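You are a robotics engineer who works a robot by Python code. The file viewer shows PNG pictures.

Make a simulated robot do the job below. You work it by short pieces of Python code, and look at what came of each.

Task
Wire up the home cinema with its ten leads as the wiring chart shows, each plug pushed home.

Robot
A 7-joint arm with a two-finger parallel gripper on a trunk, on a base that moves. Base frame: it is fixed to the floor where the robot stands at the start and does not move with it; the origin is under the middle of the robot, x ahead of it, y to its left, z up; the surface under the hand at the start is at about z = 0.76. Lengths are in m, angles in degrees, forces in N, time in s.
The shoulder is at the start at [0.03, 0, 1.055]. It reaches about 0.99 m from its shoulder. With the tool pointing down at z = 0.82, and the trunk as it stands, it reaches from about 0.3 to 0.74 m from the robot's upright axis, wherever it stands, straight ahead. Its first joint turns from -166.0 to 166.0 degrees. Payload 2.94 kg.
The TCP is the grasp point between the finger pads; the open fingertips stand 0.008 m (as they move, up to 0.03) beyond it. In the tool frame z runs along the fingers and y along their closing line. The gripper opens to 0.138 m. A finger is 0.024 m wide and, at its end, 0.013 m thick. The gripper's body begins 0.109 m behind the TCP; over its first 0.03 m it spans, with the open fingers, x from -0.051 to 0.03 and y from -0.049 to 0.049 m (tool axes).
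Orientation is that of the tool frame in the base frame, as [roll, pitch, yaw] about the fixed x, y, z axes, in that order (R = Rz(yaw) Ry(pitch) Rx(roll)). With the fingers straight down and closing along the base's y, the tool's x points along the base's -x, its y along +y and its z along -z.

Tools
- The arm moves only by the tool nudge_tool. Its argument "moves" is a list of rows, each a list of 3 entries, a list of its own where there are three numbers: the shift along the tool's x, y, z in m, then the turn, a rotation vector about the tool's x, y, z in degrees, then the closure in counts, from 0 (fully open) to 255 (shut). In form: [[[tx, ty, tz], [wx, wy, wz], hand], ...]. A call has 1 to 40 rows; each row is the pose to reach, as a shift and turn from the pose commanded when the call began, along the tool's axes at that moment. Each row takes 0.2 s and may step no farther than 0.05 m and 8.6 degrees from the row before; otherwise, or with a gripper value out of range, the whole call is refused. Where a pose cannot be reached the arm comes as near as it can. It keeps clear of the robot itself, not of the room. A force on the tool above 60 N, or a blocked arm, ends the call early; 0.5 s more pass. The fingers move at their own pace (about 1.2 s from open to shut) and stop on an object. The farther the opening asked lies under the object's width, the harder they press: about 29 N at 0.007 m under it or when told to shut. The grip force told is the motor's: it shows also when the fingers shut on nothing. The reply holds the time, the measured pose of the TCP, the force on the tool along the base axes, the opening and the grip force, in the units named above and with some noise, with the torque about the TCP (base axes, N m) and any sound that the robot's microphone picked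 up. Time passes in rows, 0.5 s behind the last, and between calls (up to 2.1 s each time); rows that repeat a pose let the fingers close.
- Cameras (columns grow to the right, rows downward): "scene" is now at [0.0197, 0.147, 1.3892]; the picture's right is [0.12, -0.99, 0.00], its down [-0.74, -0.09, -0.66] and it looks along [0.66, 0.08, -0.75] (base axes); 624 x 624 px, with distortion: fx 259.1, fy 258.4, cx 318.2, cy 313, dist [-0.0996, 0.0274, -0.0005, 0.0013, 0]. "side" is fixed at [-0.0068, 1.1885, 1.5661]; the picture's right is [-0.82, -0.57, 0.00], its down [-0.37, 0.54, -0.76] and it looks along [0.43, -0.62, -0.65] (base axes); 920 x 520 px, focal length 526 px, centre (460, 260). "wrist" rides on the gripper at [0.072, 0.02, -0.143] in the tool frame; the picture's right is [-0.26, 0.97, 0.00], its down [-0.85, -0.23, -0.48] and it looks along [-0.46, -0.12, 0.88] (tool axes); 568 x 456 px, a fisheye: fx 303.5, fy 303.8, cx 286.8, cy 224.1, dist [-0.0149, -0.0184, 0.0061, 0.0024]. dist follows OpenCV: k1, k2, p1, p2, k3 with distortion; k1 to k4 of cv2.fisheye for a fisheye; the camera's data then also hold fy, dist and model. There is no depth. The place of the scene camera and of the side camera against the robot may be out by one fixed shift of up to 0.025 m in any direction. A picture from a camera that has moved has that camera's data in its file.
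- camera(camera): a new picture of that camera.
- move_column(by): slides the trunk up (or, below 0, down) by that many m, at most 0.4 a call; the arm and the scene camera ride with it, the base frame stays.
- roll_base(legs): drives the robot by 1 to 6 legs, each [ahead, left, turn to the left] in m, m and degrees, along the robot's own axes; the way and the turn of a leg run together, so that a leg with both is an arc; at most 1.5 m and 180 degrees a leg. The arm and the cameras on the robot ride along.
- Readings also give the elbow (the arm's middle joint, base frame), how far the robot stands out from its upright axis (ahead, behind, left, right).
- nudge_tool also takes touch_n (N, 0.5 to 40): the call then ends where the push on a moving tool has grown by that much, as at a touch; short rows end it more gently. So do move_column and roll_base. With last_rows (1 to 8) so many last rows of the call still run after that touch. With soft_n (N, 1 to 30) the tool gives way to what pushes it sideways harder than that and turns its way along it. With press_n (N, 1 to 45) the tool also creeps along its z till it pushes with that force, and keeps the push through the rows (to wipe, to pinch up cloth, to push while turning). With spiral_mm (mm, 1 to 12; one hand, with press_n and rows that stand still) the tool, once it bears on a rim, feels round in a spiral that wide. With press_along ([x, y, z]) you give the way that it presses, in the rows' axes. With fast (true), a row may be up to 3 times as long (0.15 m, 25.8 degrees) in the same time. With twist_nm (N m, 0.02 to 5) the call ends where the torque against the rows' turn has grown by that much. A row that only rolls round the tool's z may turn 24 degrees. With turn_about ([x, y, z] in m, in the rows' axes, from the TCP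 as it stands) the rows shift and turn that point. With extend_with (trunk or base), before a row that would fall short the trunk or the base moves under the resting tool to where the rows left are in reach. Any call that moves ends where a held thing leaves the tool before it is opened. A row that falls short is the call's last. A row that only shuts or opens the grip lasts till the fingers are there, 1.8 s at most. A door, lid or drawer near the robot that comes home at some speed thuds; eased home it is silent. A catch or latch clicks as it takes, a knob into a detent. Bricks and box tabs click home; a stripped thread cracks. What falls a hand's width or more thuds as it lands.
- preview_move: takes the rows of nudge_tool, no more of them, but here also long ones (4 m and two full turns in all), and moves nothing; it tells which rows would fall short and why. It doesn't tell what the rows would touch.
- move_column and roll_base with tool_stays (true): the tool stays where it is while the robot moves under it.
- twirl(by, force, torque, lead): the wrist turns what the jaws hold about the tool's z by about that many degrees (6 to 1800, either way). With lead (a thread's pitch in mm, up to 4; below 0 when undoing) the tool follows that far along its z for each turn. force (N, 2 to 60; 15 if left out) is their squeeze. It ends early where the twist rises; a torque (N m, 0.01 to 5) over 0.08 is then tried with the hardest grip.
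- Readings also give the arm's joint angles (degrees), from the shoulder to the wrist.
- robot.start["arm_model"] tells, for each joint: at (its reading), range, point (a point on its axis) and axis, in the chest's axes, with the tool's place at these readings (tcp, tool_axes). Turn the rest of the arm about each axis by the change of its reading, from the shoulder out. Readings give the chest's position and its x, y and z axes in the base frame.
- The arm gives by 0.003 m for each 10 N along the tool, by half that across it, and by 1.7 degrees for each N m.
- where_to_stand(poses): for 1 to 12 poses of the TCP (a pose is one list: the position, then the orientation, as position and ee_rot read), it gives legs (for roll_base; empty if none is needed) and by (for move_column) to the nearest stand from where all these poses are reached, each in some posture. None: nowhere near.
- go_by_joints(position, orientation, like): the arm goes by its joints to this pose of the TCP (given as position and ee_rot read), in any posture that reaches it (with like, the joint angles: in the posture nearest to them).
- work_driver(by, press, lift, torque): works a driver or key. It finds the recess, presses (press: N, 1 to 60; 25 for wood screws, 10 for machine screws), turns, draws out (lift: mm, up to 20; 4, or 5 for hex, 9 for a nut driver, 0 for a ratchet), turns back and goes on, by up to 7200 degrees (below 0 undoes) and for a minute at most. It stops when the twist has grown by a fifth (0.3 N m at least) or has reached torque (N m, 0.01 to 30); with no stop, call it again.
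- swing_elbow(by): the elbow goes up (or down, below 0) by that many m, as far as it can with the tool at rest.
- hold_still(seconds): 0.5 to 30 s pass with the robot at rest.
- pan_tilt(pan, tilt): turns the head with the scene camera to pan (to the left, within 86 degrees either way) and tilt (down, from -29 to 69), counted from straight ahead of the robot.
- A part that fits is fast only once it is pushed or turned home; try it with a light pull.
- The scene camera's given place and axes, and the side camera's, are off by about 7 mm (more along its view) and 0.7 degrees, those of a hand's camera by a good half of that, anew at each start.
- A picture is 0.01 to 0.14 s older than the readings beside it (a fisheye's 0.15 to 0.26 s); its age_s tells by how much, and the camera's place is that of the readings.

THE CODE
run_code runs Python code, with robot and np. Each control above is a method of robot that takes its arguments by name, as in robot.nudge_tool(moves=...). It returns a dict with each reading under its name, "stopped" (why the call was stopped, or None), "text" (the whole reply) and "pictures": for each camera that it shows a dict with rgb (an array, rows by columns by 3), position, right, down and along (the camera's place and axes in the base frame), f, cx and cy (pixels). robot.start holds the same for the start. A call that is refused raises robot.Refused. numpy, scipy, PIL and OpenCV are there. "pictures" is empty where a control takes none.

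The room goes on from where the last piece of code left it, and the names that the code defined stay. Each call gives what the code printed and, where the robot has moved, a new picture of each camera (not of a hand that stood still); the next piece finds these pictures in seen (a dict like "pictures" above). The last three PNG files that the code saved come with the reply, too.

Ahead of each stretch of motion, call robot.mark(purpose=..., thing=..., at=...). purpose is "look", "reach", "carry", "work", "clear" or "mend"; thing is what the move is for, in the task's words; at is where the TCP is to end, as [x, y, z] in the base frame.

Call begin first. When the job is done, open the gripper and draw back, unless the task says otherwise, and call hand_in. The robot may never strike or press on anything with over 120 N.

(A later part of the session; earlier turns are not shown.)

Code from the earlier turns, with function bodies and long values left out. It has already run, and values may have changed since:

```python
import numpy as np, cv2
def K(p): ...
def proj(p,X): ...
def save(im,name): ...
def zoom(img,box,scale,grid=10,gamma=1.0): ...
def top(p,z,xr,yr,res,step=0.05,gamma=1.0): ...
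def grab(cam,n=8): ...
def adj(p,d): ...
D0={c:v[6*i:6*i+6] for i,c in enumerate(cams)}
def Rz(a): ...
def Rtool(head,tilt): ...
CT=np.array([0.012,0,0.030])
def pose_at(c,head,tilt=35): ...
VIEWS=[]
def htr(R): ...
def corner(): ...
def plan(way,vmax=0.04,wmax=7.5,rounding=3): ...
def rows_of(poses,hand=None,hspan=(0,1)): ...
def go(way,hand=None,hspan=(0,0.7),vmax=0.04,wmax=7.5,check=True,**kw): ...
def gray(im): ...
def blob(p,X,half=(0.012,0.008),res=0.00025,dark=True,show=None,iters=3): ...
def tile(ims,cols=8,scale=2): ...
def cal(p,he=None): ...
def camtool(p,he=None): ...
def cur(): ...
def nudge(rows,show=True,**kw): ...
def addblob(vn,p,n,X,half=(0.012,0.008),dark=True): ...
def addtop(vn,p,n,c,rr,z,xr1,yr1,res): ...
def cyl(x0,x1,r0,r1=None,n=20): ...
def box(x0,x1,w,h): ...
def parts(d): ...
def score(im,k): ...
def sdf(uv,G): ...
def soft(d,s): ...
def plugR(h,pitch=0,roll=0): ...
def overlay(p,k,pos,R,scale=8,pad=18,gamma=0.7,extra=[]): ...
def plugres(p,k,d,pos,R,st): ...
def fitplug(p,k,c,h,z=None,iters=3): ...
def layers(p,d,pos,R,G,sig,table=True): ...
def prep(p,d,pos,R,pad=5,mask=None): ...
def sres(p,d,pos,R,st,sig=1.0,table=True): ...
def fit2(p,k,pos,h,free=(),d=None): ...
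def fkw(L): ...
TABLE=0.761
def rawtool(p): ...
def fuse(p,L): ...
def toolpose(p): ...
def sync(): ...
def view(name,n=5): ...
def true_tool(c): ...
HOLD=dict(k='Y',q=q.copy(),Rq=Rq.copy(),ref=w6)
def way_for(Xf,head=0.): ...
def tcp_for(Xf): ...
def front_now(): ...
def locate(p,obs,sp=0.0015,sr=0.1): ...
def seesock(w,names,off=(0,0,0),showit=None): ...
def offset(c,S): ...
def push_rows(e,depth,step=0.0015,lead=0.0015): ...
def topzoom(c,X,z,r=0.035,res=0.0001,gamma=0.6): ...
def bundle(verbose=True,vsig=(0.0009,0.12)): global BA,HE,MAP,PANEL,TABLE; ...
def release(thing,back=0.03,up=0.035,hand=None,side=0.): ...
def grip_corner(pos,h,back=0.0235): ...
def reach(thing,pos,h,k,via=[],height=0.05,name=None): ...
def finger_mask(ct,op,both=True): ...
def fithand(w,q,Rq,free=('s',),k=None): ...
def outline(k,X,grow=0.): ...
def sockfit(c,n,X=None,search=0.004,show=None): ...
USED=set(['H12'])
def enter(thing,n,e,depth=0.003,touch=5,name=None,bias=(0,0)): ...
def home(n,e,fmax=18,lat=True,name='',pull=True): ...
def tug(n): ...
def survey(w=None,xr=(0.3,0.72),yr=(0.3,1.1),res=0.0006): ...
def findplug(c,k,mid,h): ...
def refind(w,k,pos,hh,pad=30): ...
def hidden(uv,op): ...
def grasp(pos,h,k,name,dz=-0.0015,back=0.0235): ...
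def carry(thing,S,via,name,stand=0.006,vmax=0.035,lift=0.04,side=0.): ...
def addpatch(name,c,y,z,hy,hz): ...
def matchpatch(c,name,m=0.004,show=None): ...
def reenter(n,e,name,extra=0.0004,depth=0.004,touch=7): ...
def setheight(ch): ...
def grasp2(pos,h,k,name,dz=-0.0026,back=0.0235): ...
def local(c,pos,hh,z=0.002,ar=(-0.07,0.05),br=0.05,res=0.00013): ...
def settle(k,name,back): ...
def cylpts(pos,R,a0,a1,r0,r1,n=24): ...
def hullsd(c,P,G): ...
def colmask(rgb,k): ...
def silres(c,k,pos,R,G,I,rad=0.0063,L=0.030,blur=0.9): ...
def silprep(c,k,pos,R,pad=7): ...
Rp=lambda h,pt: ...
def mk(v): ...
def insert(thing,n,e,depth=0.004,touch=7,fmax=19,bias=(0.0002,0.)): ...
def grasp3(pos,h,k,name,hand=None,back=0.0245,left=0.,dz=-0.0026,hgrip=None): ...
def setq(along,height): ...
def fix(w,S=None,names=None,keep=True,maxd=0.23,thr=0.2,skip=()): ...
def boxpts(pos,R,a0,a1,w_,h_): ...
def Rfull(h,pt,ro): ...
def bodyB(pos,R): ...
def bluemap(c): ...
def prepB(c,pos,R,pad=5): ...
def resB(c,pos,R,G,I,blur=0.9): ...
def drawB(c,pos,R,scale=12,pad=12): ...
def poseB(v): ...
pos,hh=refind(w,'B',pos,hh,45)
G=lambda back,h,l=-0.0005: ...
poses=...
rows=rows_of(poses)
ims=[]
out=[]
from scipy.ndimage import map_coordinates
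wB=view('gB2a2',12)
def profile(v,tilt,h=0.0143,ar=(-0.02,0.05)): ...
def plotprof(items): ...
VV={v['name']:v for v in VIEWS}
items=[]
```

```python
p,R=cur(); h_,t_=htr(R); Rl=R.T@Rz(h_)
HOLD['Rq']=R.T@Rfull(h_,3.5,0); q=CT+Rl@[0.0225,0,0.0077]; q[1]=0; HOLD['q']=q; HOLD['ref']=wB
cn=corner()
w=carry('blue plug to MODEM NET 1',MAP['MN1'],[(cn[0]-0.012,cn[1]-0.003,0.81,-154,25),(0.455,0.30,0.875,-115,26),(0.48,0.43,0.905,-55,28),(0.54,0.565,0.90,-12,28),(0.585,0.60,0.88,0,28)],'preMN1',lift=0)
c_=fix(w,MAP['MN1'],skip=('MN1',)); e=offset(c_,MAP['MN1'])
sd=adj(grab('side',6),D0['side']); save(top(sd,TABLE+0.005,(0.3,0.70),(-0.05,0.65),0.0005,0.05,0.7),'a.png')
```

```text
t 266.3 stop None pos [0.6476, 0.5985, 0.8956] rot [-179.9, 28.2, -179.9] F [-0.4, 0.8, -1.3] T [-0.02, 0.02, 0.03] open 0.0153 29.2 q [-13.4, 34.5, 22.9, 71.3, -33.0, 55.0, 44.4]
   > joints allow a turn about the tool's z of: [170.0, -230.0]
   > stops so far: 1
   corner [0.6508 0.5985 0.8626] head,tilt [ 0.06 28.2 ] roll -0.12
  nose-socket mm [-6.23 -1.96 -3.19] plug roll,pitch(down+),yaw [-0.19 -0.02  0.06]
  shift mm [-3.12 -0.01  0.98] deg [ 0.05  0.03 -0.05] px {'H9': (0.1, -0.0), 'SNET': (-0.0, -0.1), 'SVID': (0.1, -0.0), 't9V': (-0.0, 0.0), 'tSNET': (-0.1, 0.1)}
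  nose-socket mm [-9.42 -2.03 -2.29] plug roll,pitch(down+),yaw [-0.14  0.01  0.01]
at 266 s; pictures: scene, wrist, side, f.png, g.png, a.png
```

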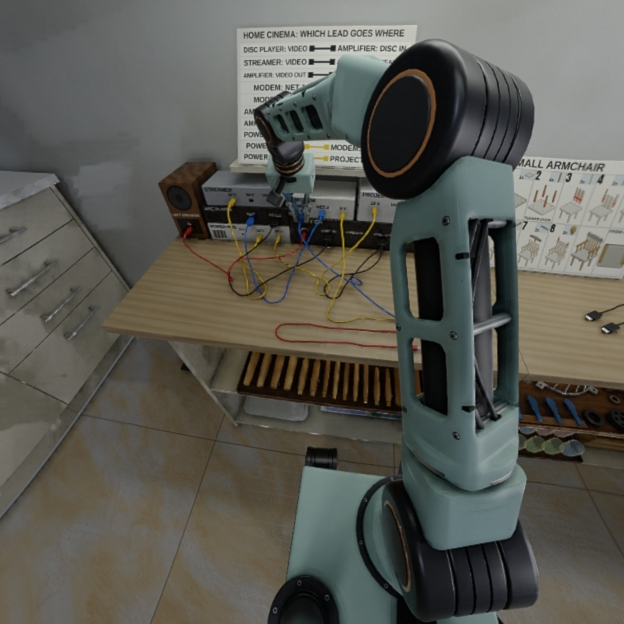

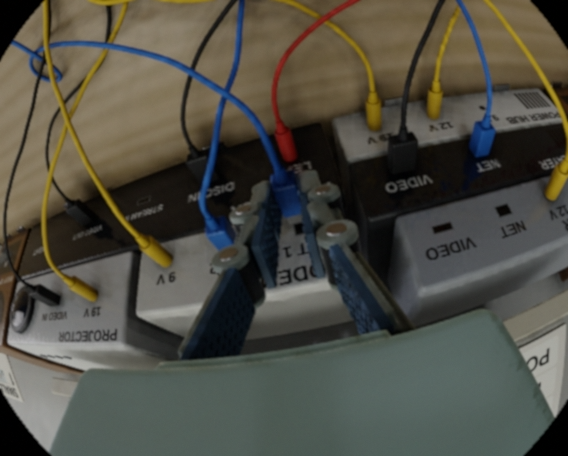

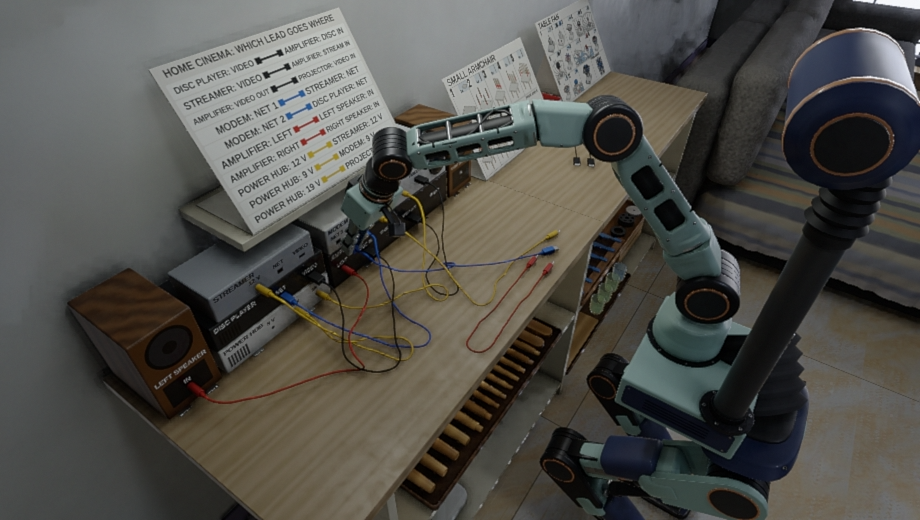

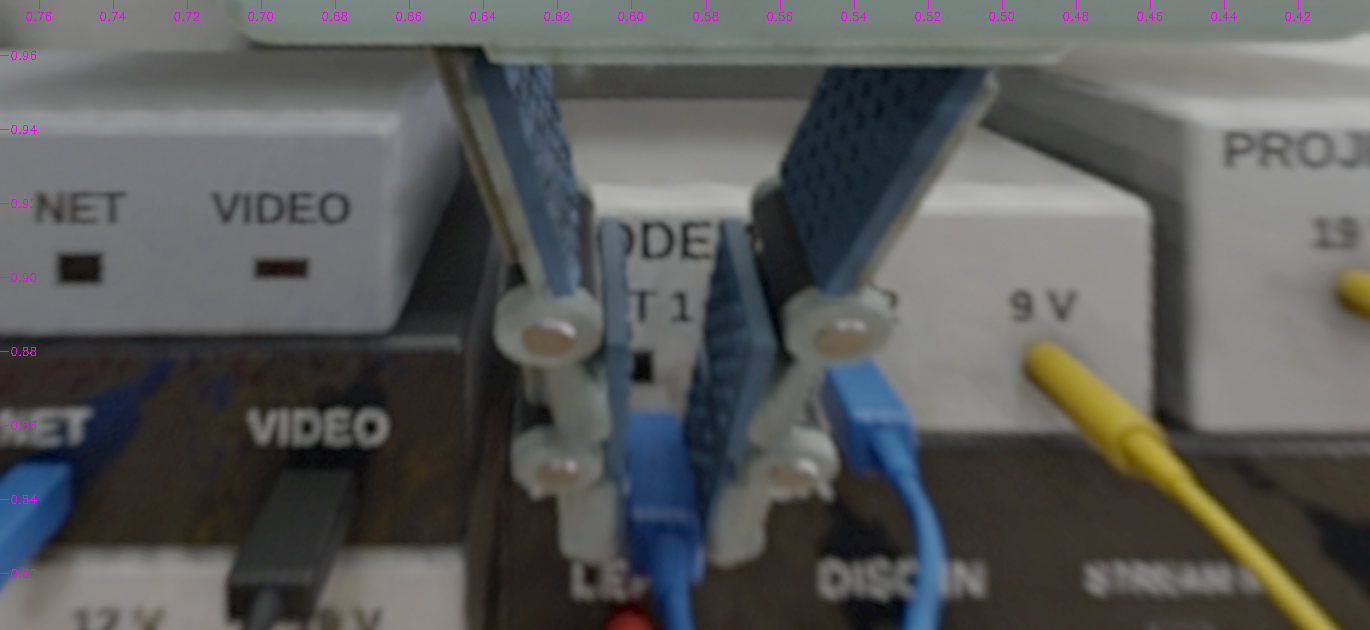

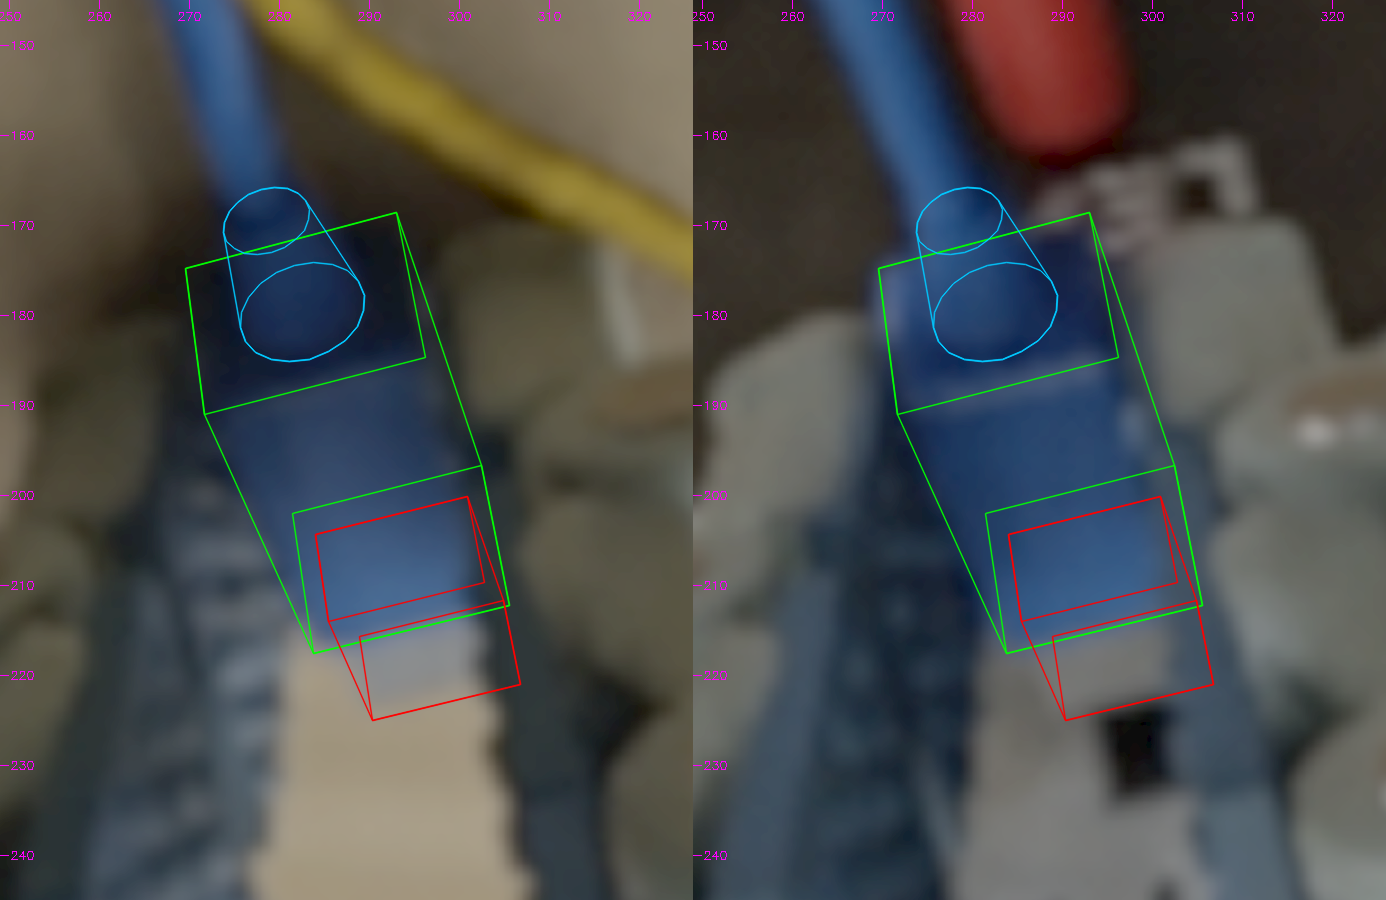

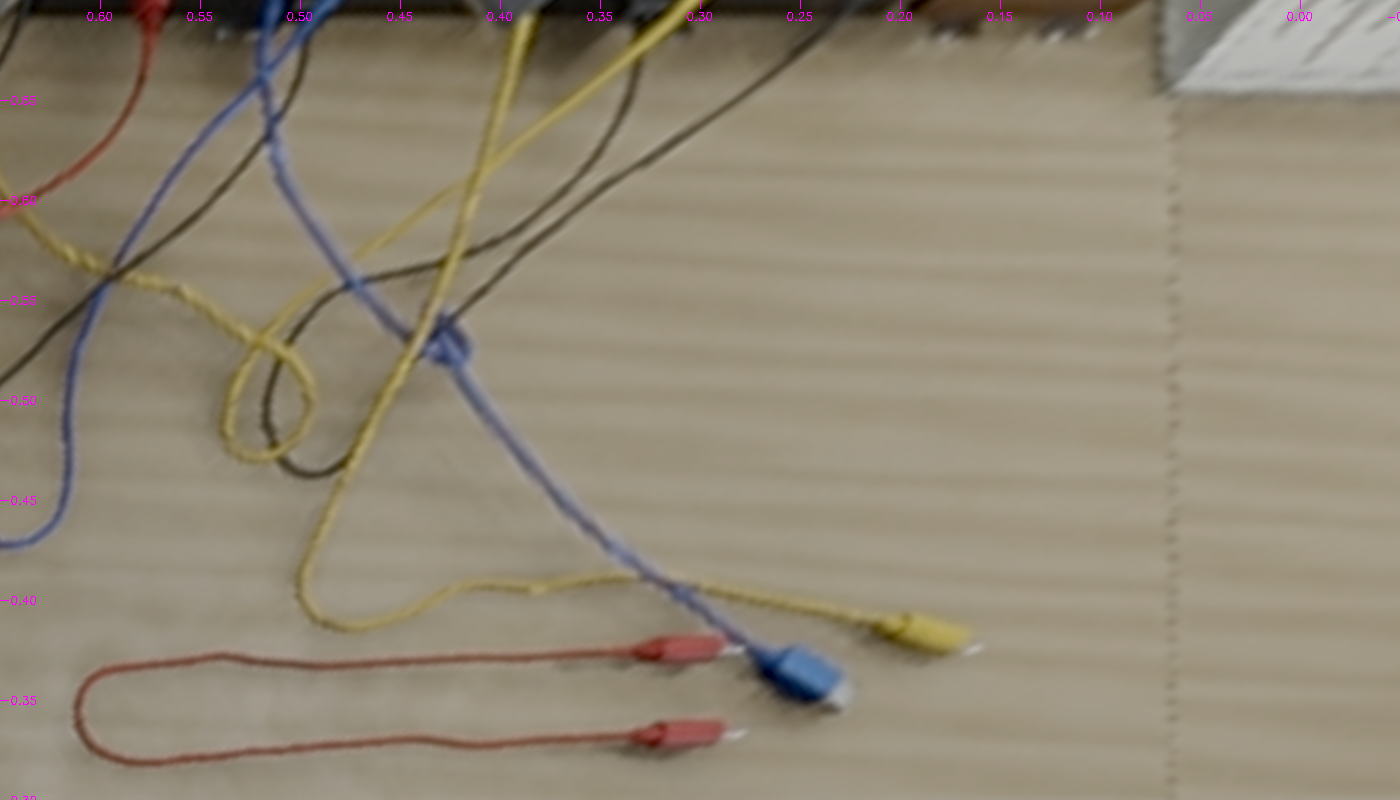

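```python
r,e=insert('push the blue plug home in MODEM NET 1','MN1',e,bias=(0.0001,0.0))
print(USED)
```

```text
shift mm [-0.24 -1.78  1.4 ] deg [0.01 0.02 0.01] px {'H9': (0.0, -0.0), 'SNET': (-0.0, -0.1), 'SVID': (0.1, -0.0), 't9V': (-0.1, 0.1), 'tSNET': (-0.1, 0.1), 't19V': (0.1, -0.1)}
  nose-socket mm [-2.87 -0.77  0.6 ] plug roll,pitch(down+),yaw [-0.12 -0.14 -0.04]
t 268.5 stop None pos [0.6567, 0.6025, 0.8968] rot [-179.9, 28.2, -180.0] F [-2.2, -0.8, -0.3] T [-0.01, 0.06, -0.03] open 0.0153 28.1 q [-14.0, 36.4, 22.8, 67.8, -33.0, 56.5, 43.6]
   > joints allow a turn about the tool's z of: [170.0, -230.0]
   > stops so far: 1
   corner [0.6602 0.6024 0.8644] head,tilt [-0.05 28.18] roll -0.10
  shift mm [-0.39 -1.17  0.99] deg [-0.01 -0.01 -0.05] px {'SNET': (-0.0, -0.1), 'SVID': (0.1, -0.0), 't9V': (-0.1, 0.1), 'tSNET': (-0.0, 0.1), 't19V': (0.0, -0.1)}
  nose-socket mm [ 2.83  0.56 -0.34] plug roll,pitch(down+),yaw [-0.18 -0.01 -0.1 ]
t 271.5 stop stopped in row 10: the force on the tool changed by as much as was asked; the commanded pose now lies on the row's line, as far along as the tool got pos [0.6667, 0.6026, 0.8974] rot [-179.7, 27.4, -179.8] F [-3.7, -1.4, 0.1] T [-0.03, 0.08, 0.01] open 0.0153 29.3 q [-14.2, 38.7, 22.7, 63.6, -32.5, 58.8, 41.6]
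   > joints allow a turn about the tool's z of: [170.0, -220.0]
   > heard: snap
   > stops so far: 1
   > stopped in row 10: the force on the tool changed by as much as was asked; the commanded pose now lies on the row's line, as far along as the tool got
   corner [0.6701 0.6013 0.8648] head,tilt [ 0.03 27.4 ] roll -0.36
  shift mm [ 0.2  -0.47  1.19] deg [-0.    0.02 -0.04] px {'H9': (-0.4, -0.1), 'SNET': (0.0, 0.0), 'SVID': (0.1, 0.1), 't9V': (-0.0, 0.0), 't19V': (0.1, -0.1)}
  nose-socket mm [13.38  0.29 -0.33] plug roll,pitch(down+),yaw [-0.42  0.8  -0.02]
t 272.3 stop None pos [0.6665, 0.6024, 0.8971] rot [-179.9, 28.0, -179.9] F [1.9, -0.6, -2.6] T [-0.02, 0.06, 0.01] open 0.0153 29.1 q [-14.0, 38.0, 22.6, 64.9, -32.6, 57.5, 42.1]
   > joints allow a turn about the tool's z of: [170.0, -230.0]
   > stops so far: 1
   corner [0.6704 0.6013 0.8645] head,tilt [ 0.07 28.01] roll -0.04
  shift mm [-0.1  -0.49  1.03] deg [-0.02 -0.03 -0.01] px {'SNET': (-0.0, -0.0), 'SVID': (0.1, 0.0), 't9V': (-0.1, 0.1), 't19V': (0.0, -0.1)}
  nose-socket mm [13.42  0.28 -0.22] plug roll,pitch(down+),yaw [-0.12  0.15  0.06]
{'DNET', 'P19', 'DVID', 'H12', 'AVOUT', 'MN2', 'ALEFT', 'H19', 'MN1', 'ADISC', 'S12', 'PVID', 'LS', 'M9'}
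at 272 s; pictures: scene, wrist, side, g.png
```

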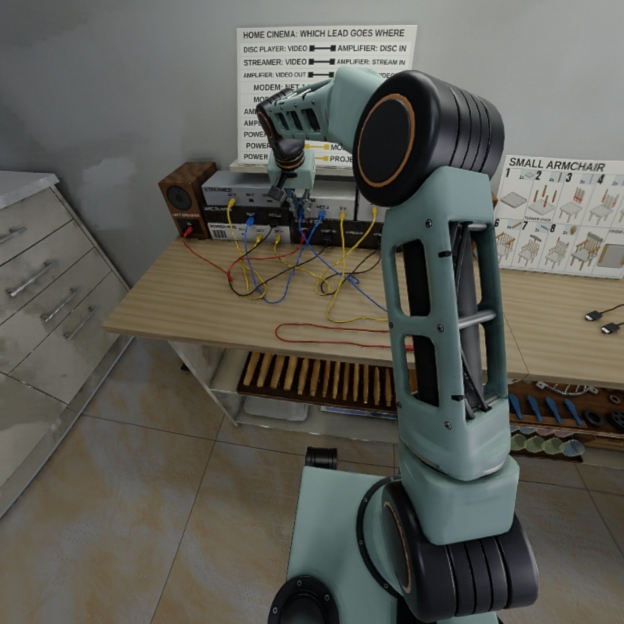

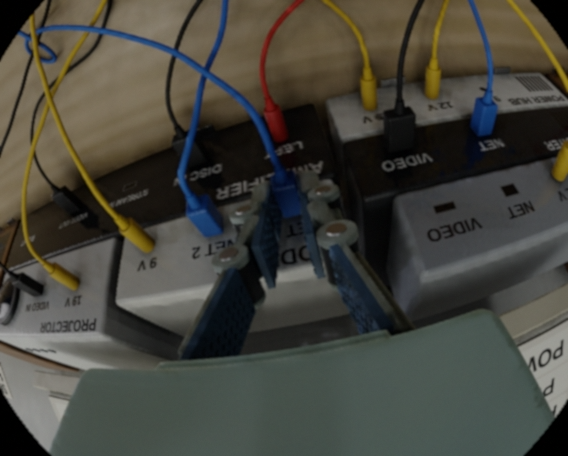

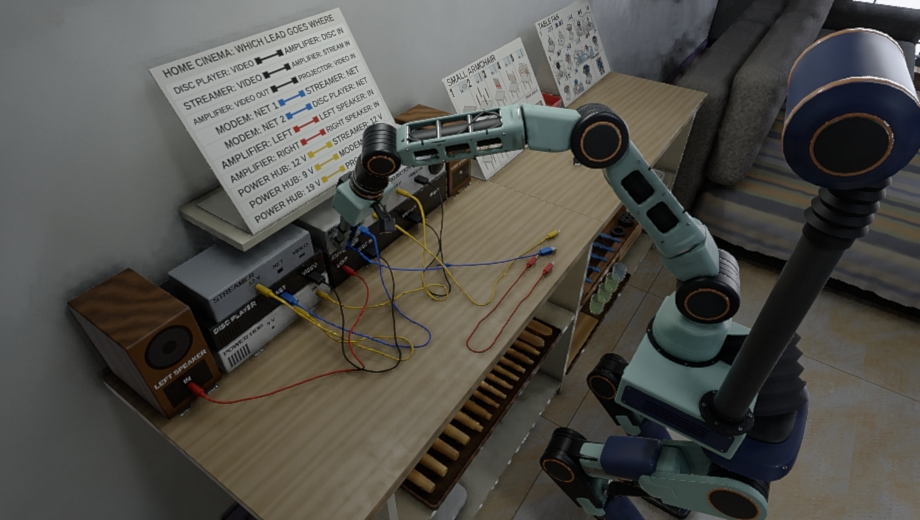

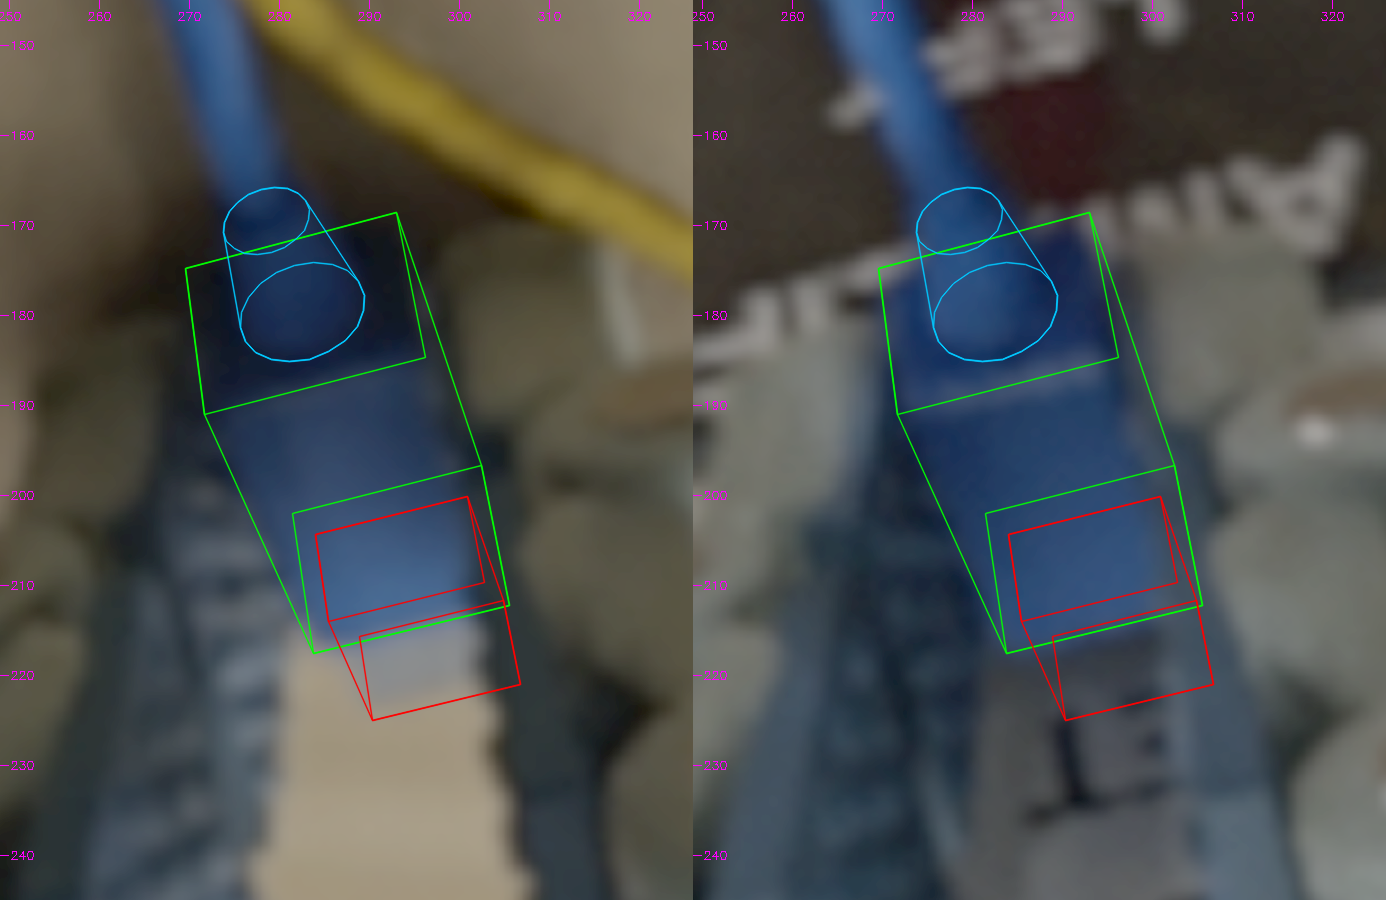

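```python
sd=adj(grab('side',10),D0['side']); scn=adj(grab('scene',10),D0['scene'])
save(zoom(sd['rgb'],(410,235,480,305),14,10,0.7),'a.png')
vm=VV=None
v=[x for x in VIEWS if x['name']=='preMN1'][0]
w=view('atMN1',8); save(np.hstack([zoom(v['rgb'],(0,10,90,110),8,10,0.7),zoom(w['rgb'],(0,0,90,100),8,10,0.7)]),'c.png')
save(np.hstack([cv2.resize(zoom(scn['rgb'],(320,255,380,310),14,10,0.7),(840,770)),cv2.resize(zoom(sd['rgb'],(520,222,570,268),16,10,0.7),(840,770))]),'b.png')
```

```text
at 272 s; pictures: a.png, c.png, b.png
```

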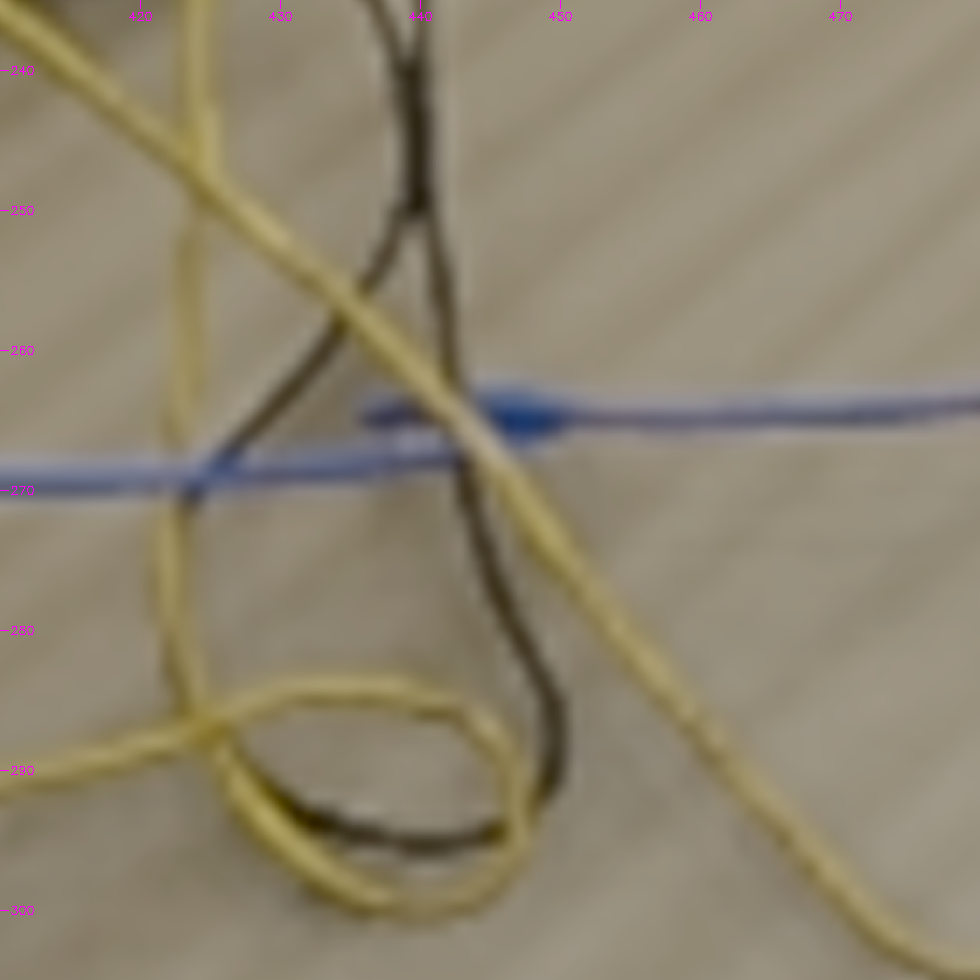

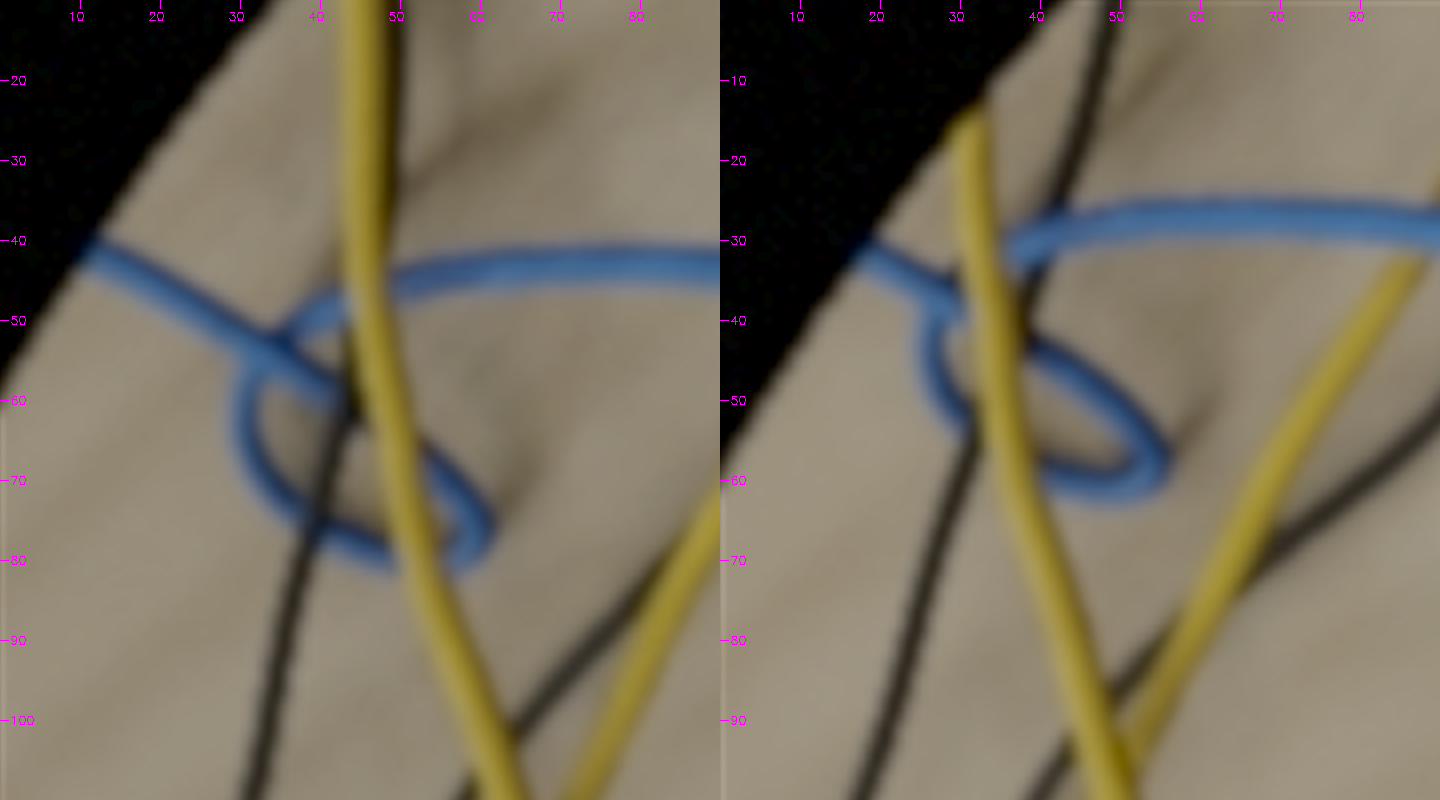

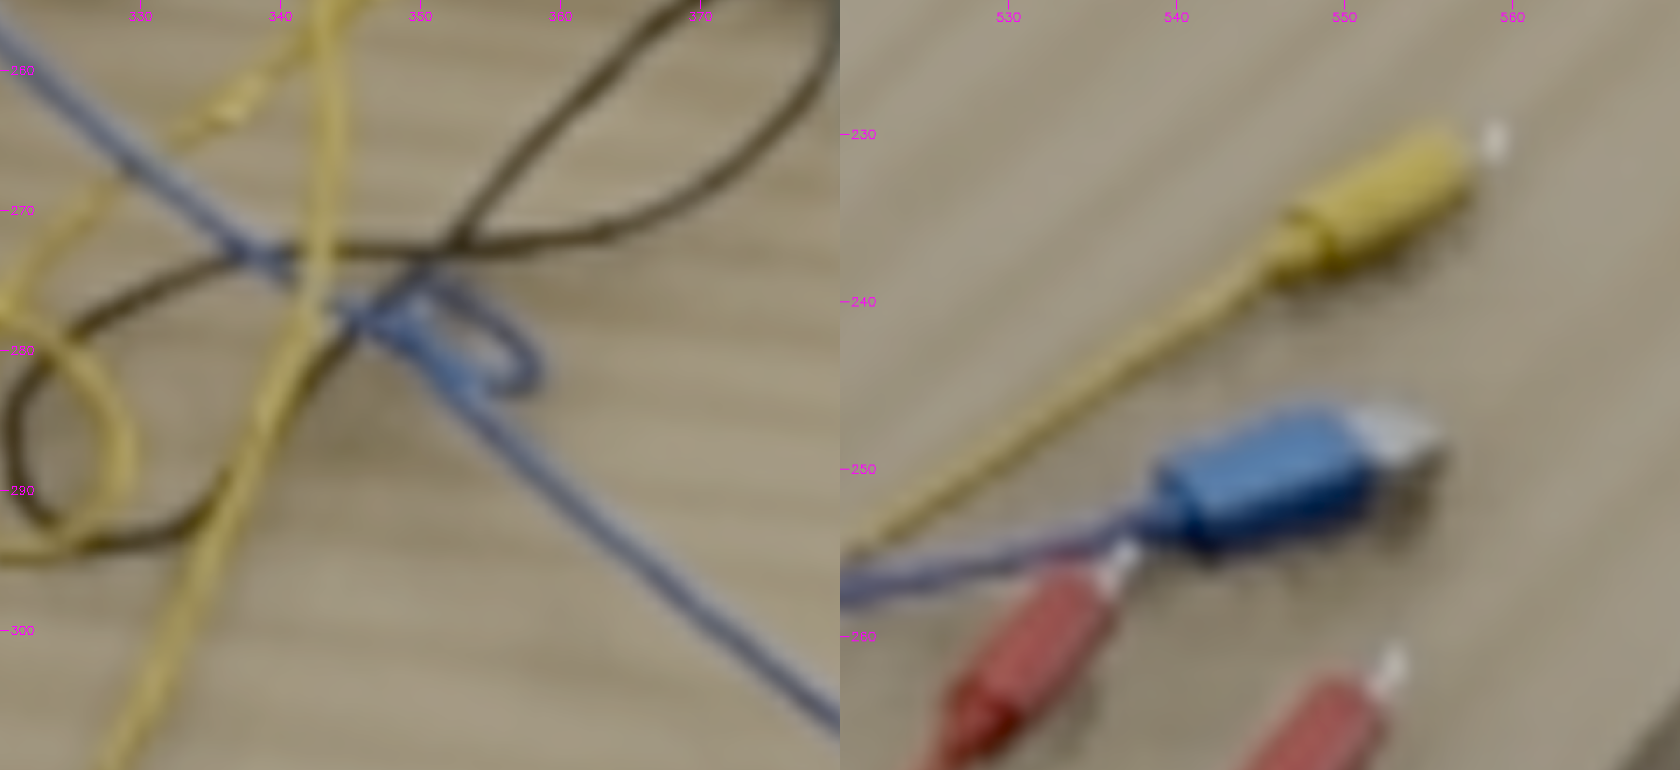

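```python
pos,hh=findplug(sd,'B',np.array([0.362,0.25]),-118)
r=release('blue plug in MODEM NET 1',back=0.03,up=0.03)
w=reach('other plug of the blue lead (NET 1)',pos,hh,'B',via=[(0.56,0.56,0.91,-20,33),(0.43,0.36,0.87,-85,35)],name='preB2b')
pos,hh=refind(w,'B',pos,hh,45)
save(local(cal(w),pos,hh,0.002),'b.png')
```

```text
plug B [0.3521 0.2441 0.7667] -129.6 rms 11.3
t 273.6 stop None pos [0.6356, 0.6014, 0.9266] rot [-179.9, 28.0, -179.9] F [0.0, -0.6, 0.7] T [-0.01, -0.03, 0.0] open 0.0259 0.1 q [-14.0, 32.2, 23.2, 69.6, -31.3, 58.7, 43.2]
   > joints allow a turn about the tool's z of: [140.0, -230.0]
   > stops so far: 1
   corner [0.639  0.602  0.8945] head,tilt [ 0.05 28.06] roll -0.04
t 278.0 stop None pos [0.3687, 0.2687, 0.8425] rot [179.9, 34.7, 50.2] F [0.2, 0.2, 0.5] T [0.01, -0.01, 0.0] open 0.0259 0.1 q [-13.0, 19.2, -7.7, 105.0, -21.3, 82.4, 143.2]
   > joints allow a turn about the tool's z of: [30.0, -330.0]
   > stops so far: 1
   corner [0.3646 0.2637 0.8096] head,tilt [-129.76   34.66] roll 0.02
  plug B [0.3613 0.2453 0.7667] -120.4 rms 8.6
at 278 s; pictures: scene, wrist, side, a.png, b.png
```

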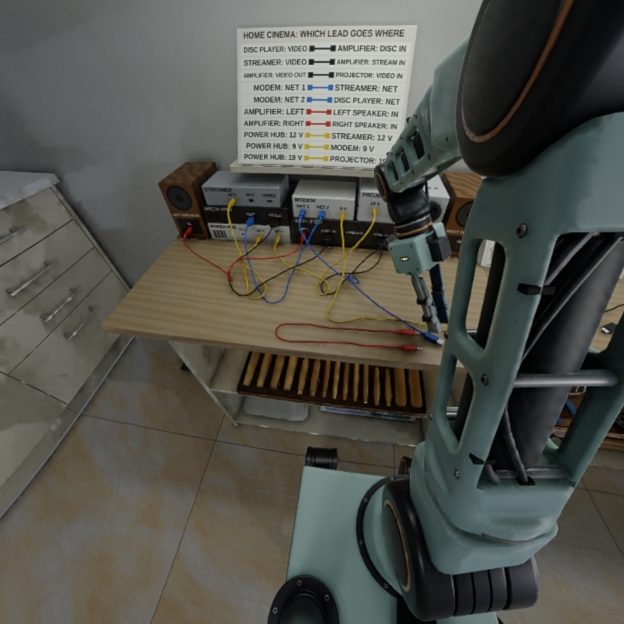

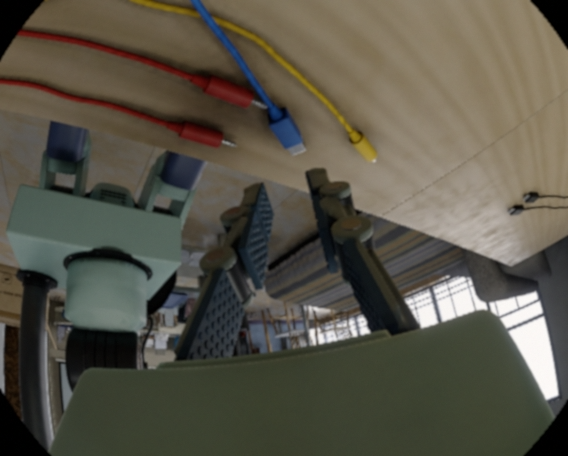

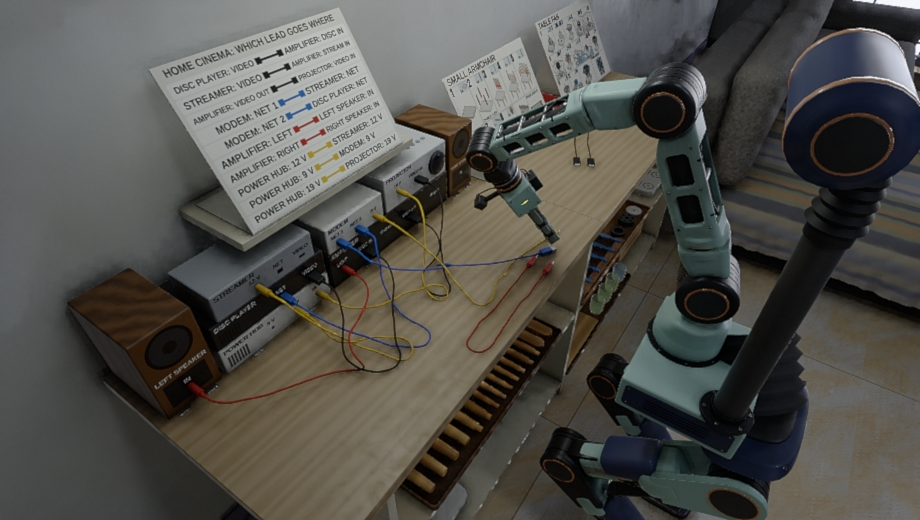

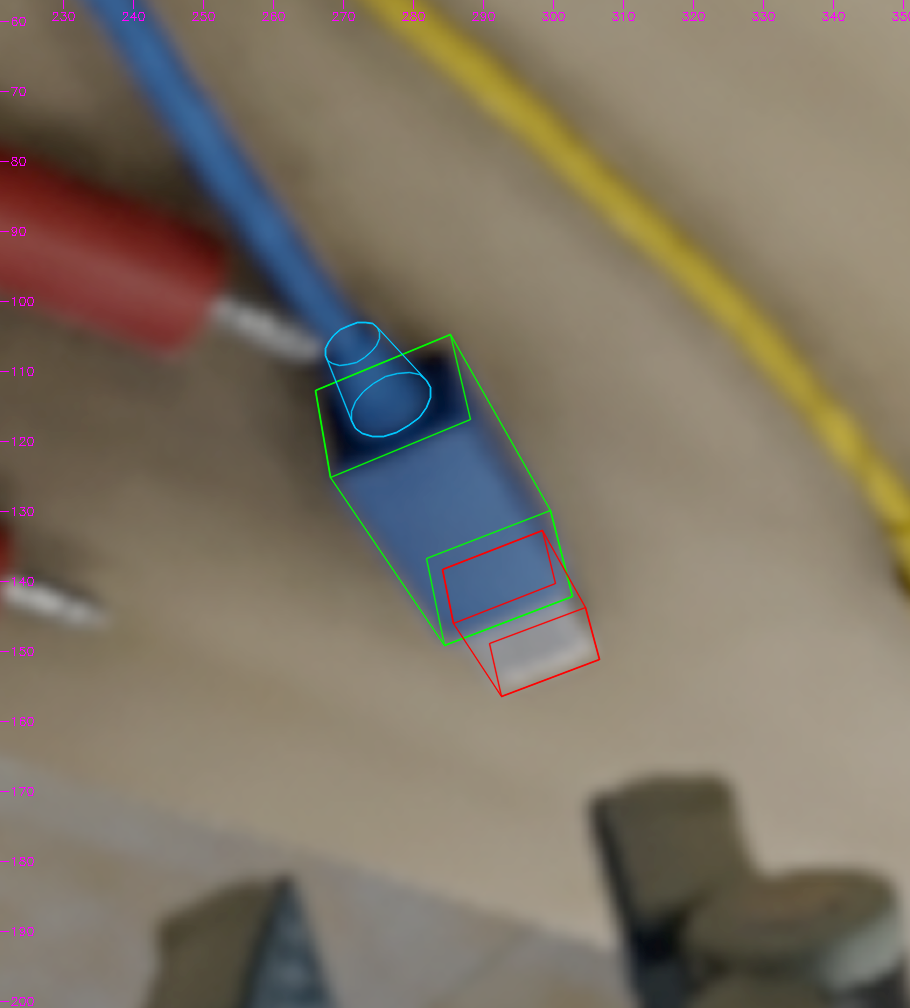

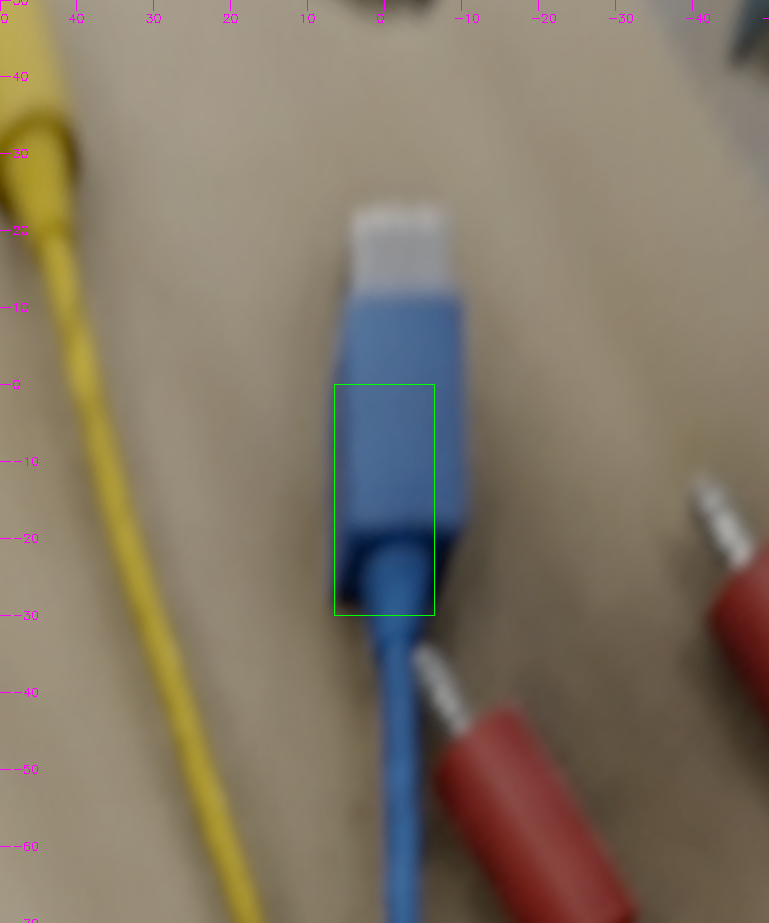

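```python
w=grasp3(pos,hh,'B','gB2b',hand=211,back=0.0245)
```

```text
t 280.2 stop None pos [0.3787, 0.2723, 0.7906] rot [180.0, 35.2, 59.5] F [0.5, 1.8, 2.3] T [0.01, 0.02, 0.0] open 0.015 29.0 q [-12.9, 22.8, -4.6, 109.7, -25.9, 73.1, 142.5]
   > joints allow a turn about the tool's z of: [30.0, -350.0]
   > stops so far: 1
   corner [0.3753 0.2657 0.7579] head,tilt [-120.46   35.12] roll -0.01
  in hand {'s': np.float64(2.26)} rms 10.3
  corner is 26.8 mm behind the front
  axis height 7.2 -> 7.3
at 280 s; pictures: scene, wrist, side, g.png
```

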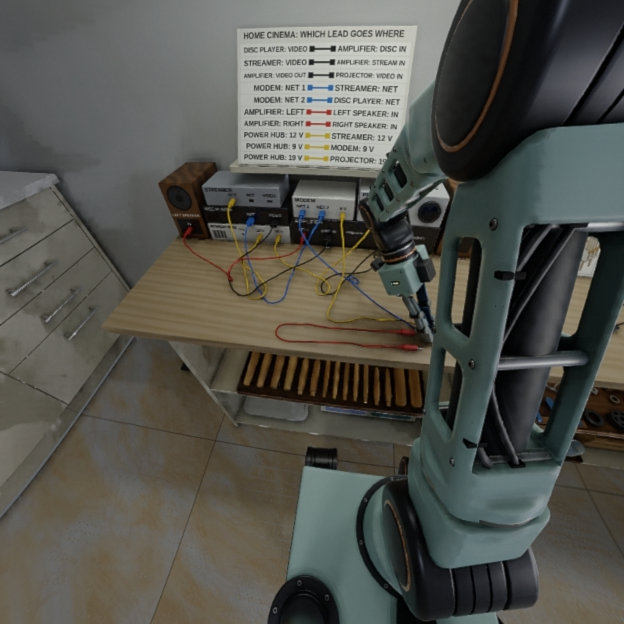

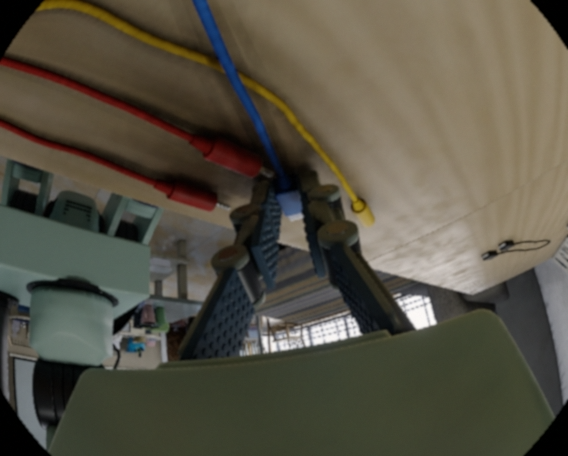

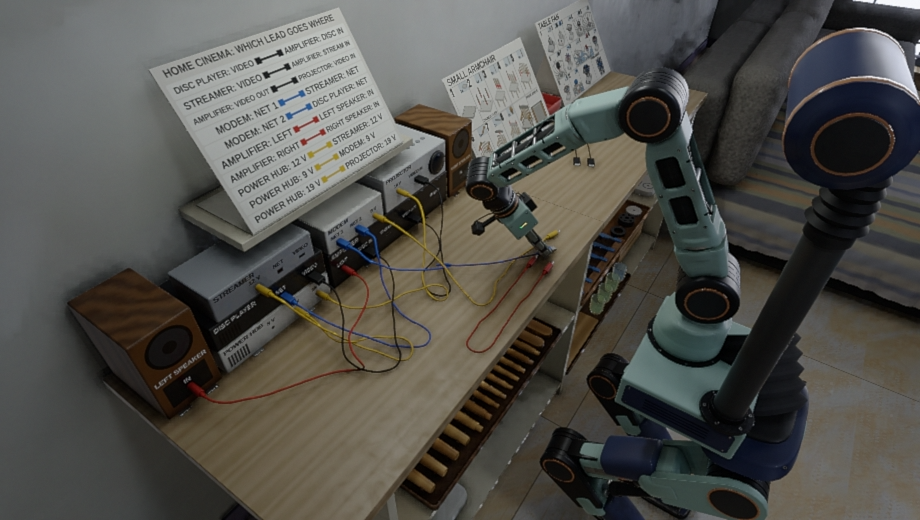

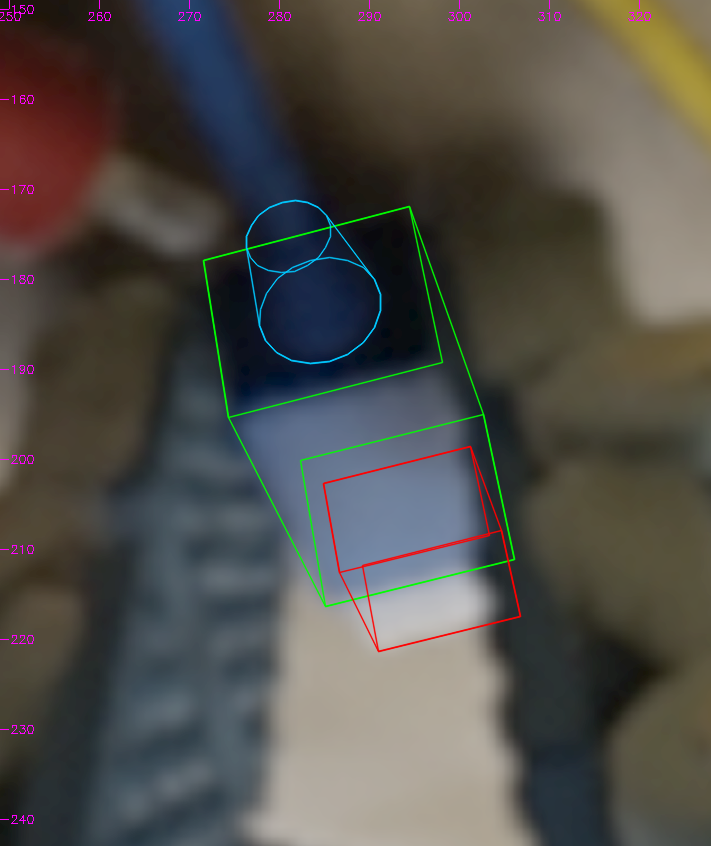

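```python
setq(0.0263,0.0076); cn=corner()
robot.mark(purpose='carry',thing='blue plug to STREAMER NET',at=tcp_for(MAP['SNET']))
r=go([(cn[0],cn[1],cn[2]+0.035,-120,35),(0.41,0.33,0.875,-92,35),(0.475,0.53,0.92,-42,35),(0.54,0.68,0.925,-12,35)],vmax=0.04)
w=view('midSNET',3); sd=survey(None,(0.3,0.72),(0.1,0.9))
```

```text
t 284.2 stop None pos [0.5329, 0.6807, 0.9568] rot [-179.7, 35.0, 168.1] F [-0.7, 0.6, -0.2] T [-0.04, -0.05, 0.03] open 0.015 28.3 q [-32.9, 25.7, 18.7, 77.0, -42.6, 66.2, 74.7]
   > joints allow a turn about the tool's z of: [100.0, -260.0]
   > stops so far: 1
   corner [0.5401 0.6796 0.9243] head,tilt [-12.1  35. ] roll -0.30
at 285 s; pictures: scene, wrist, side, a.png
```

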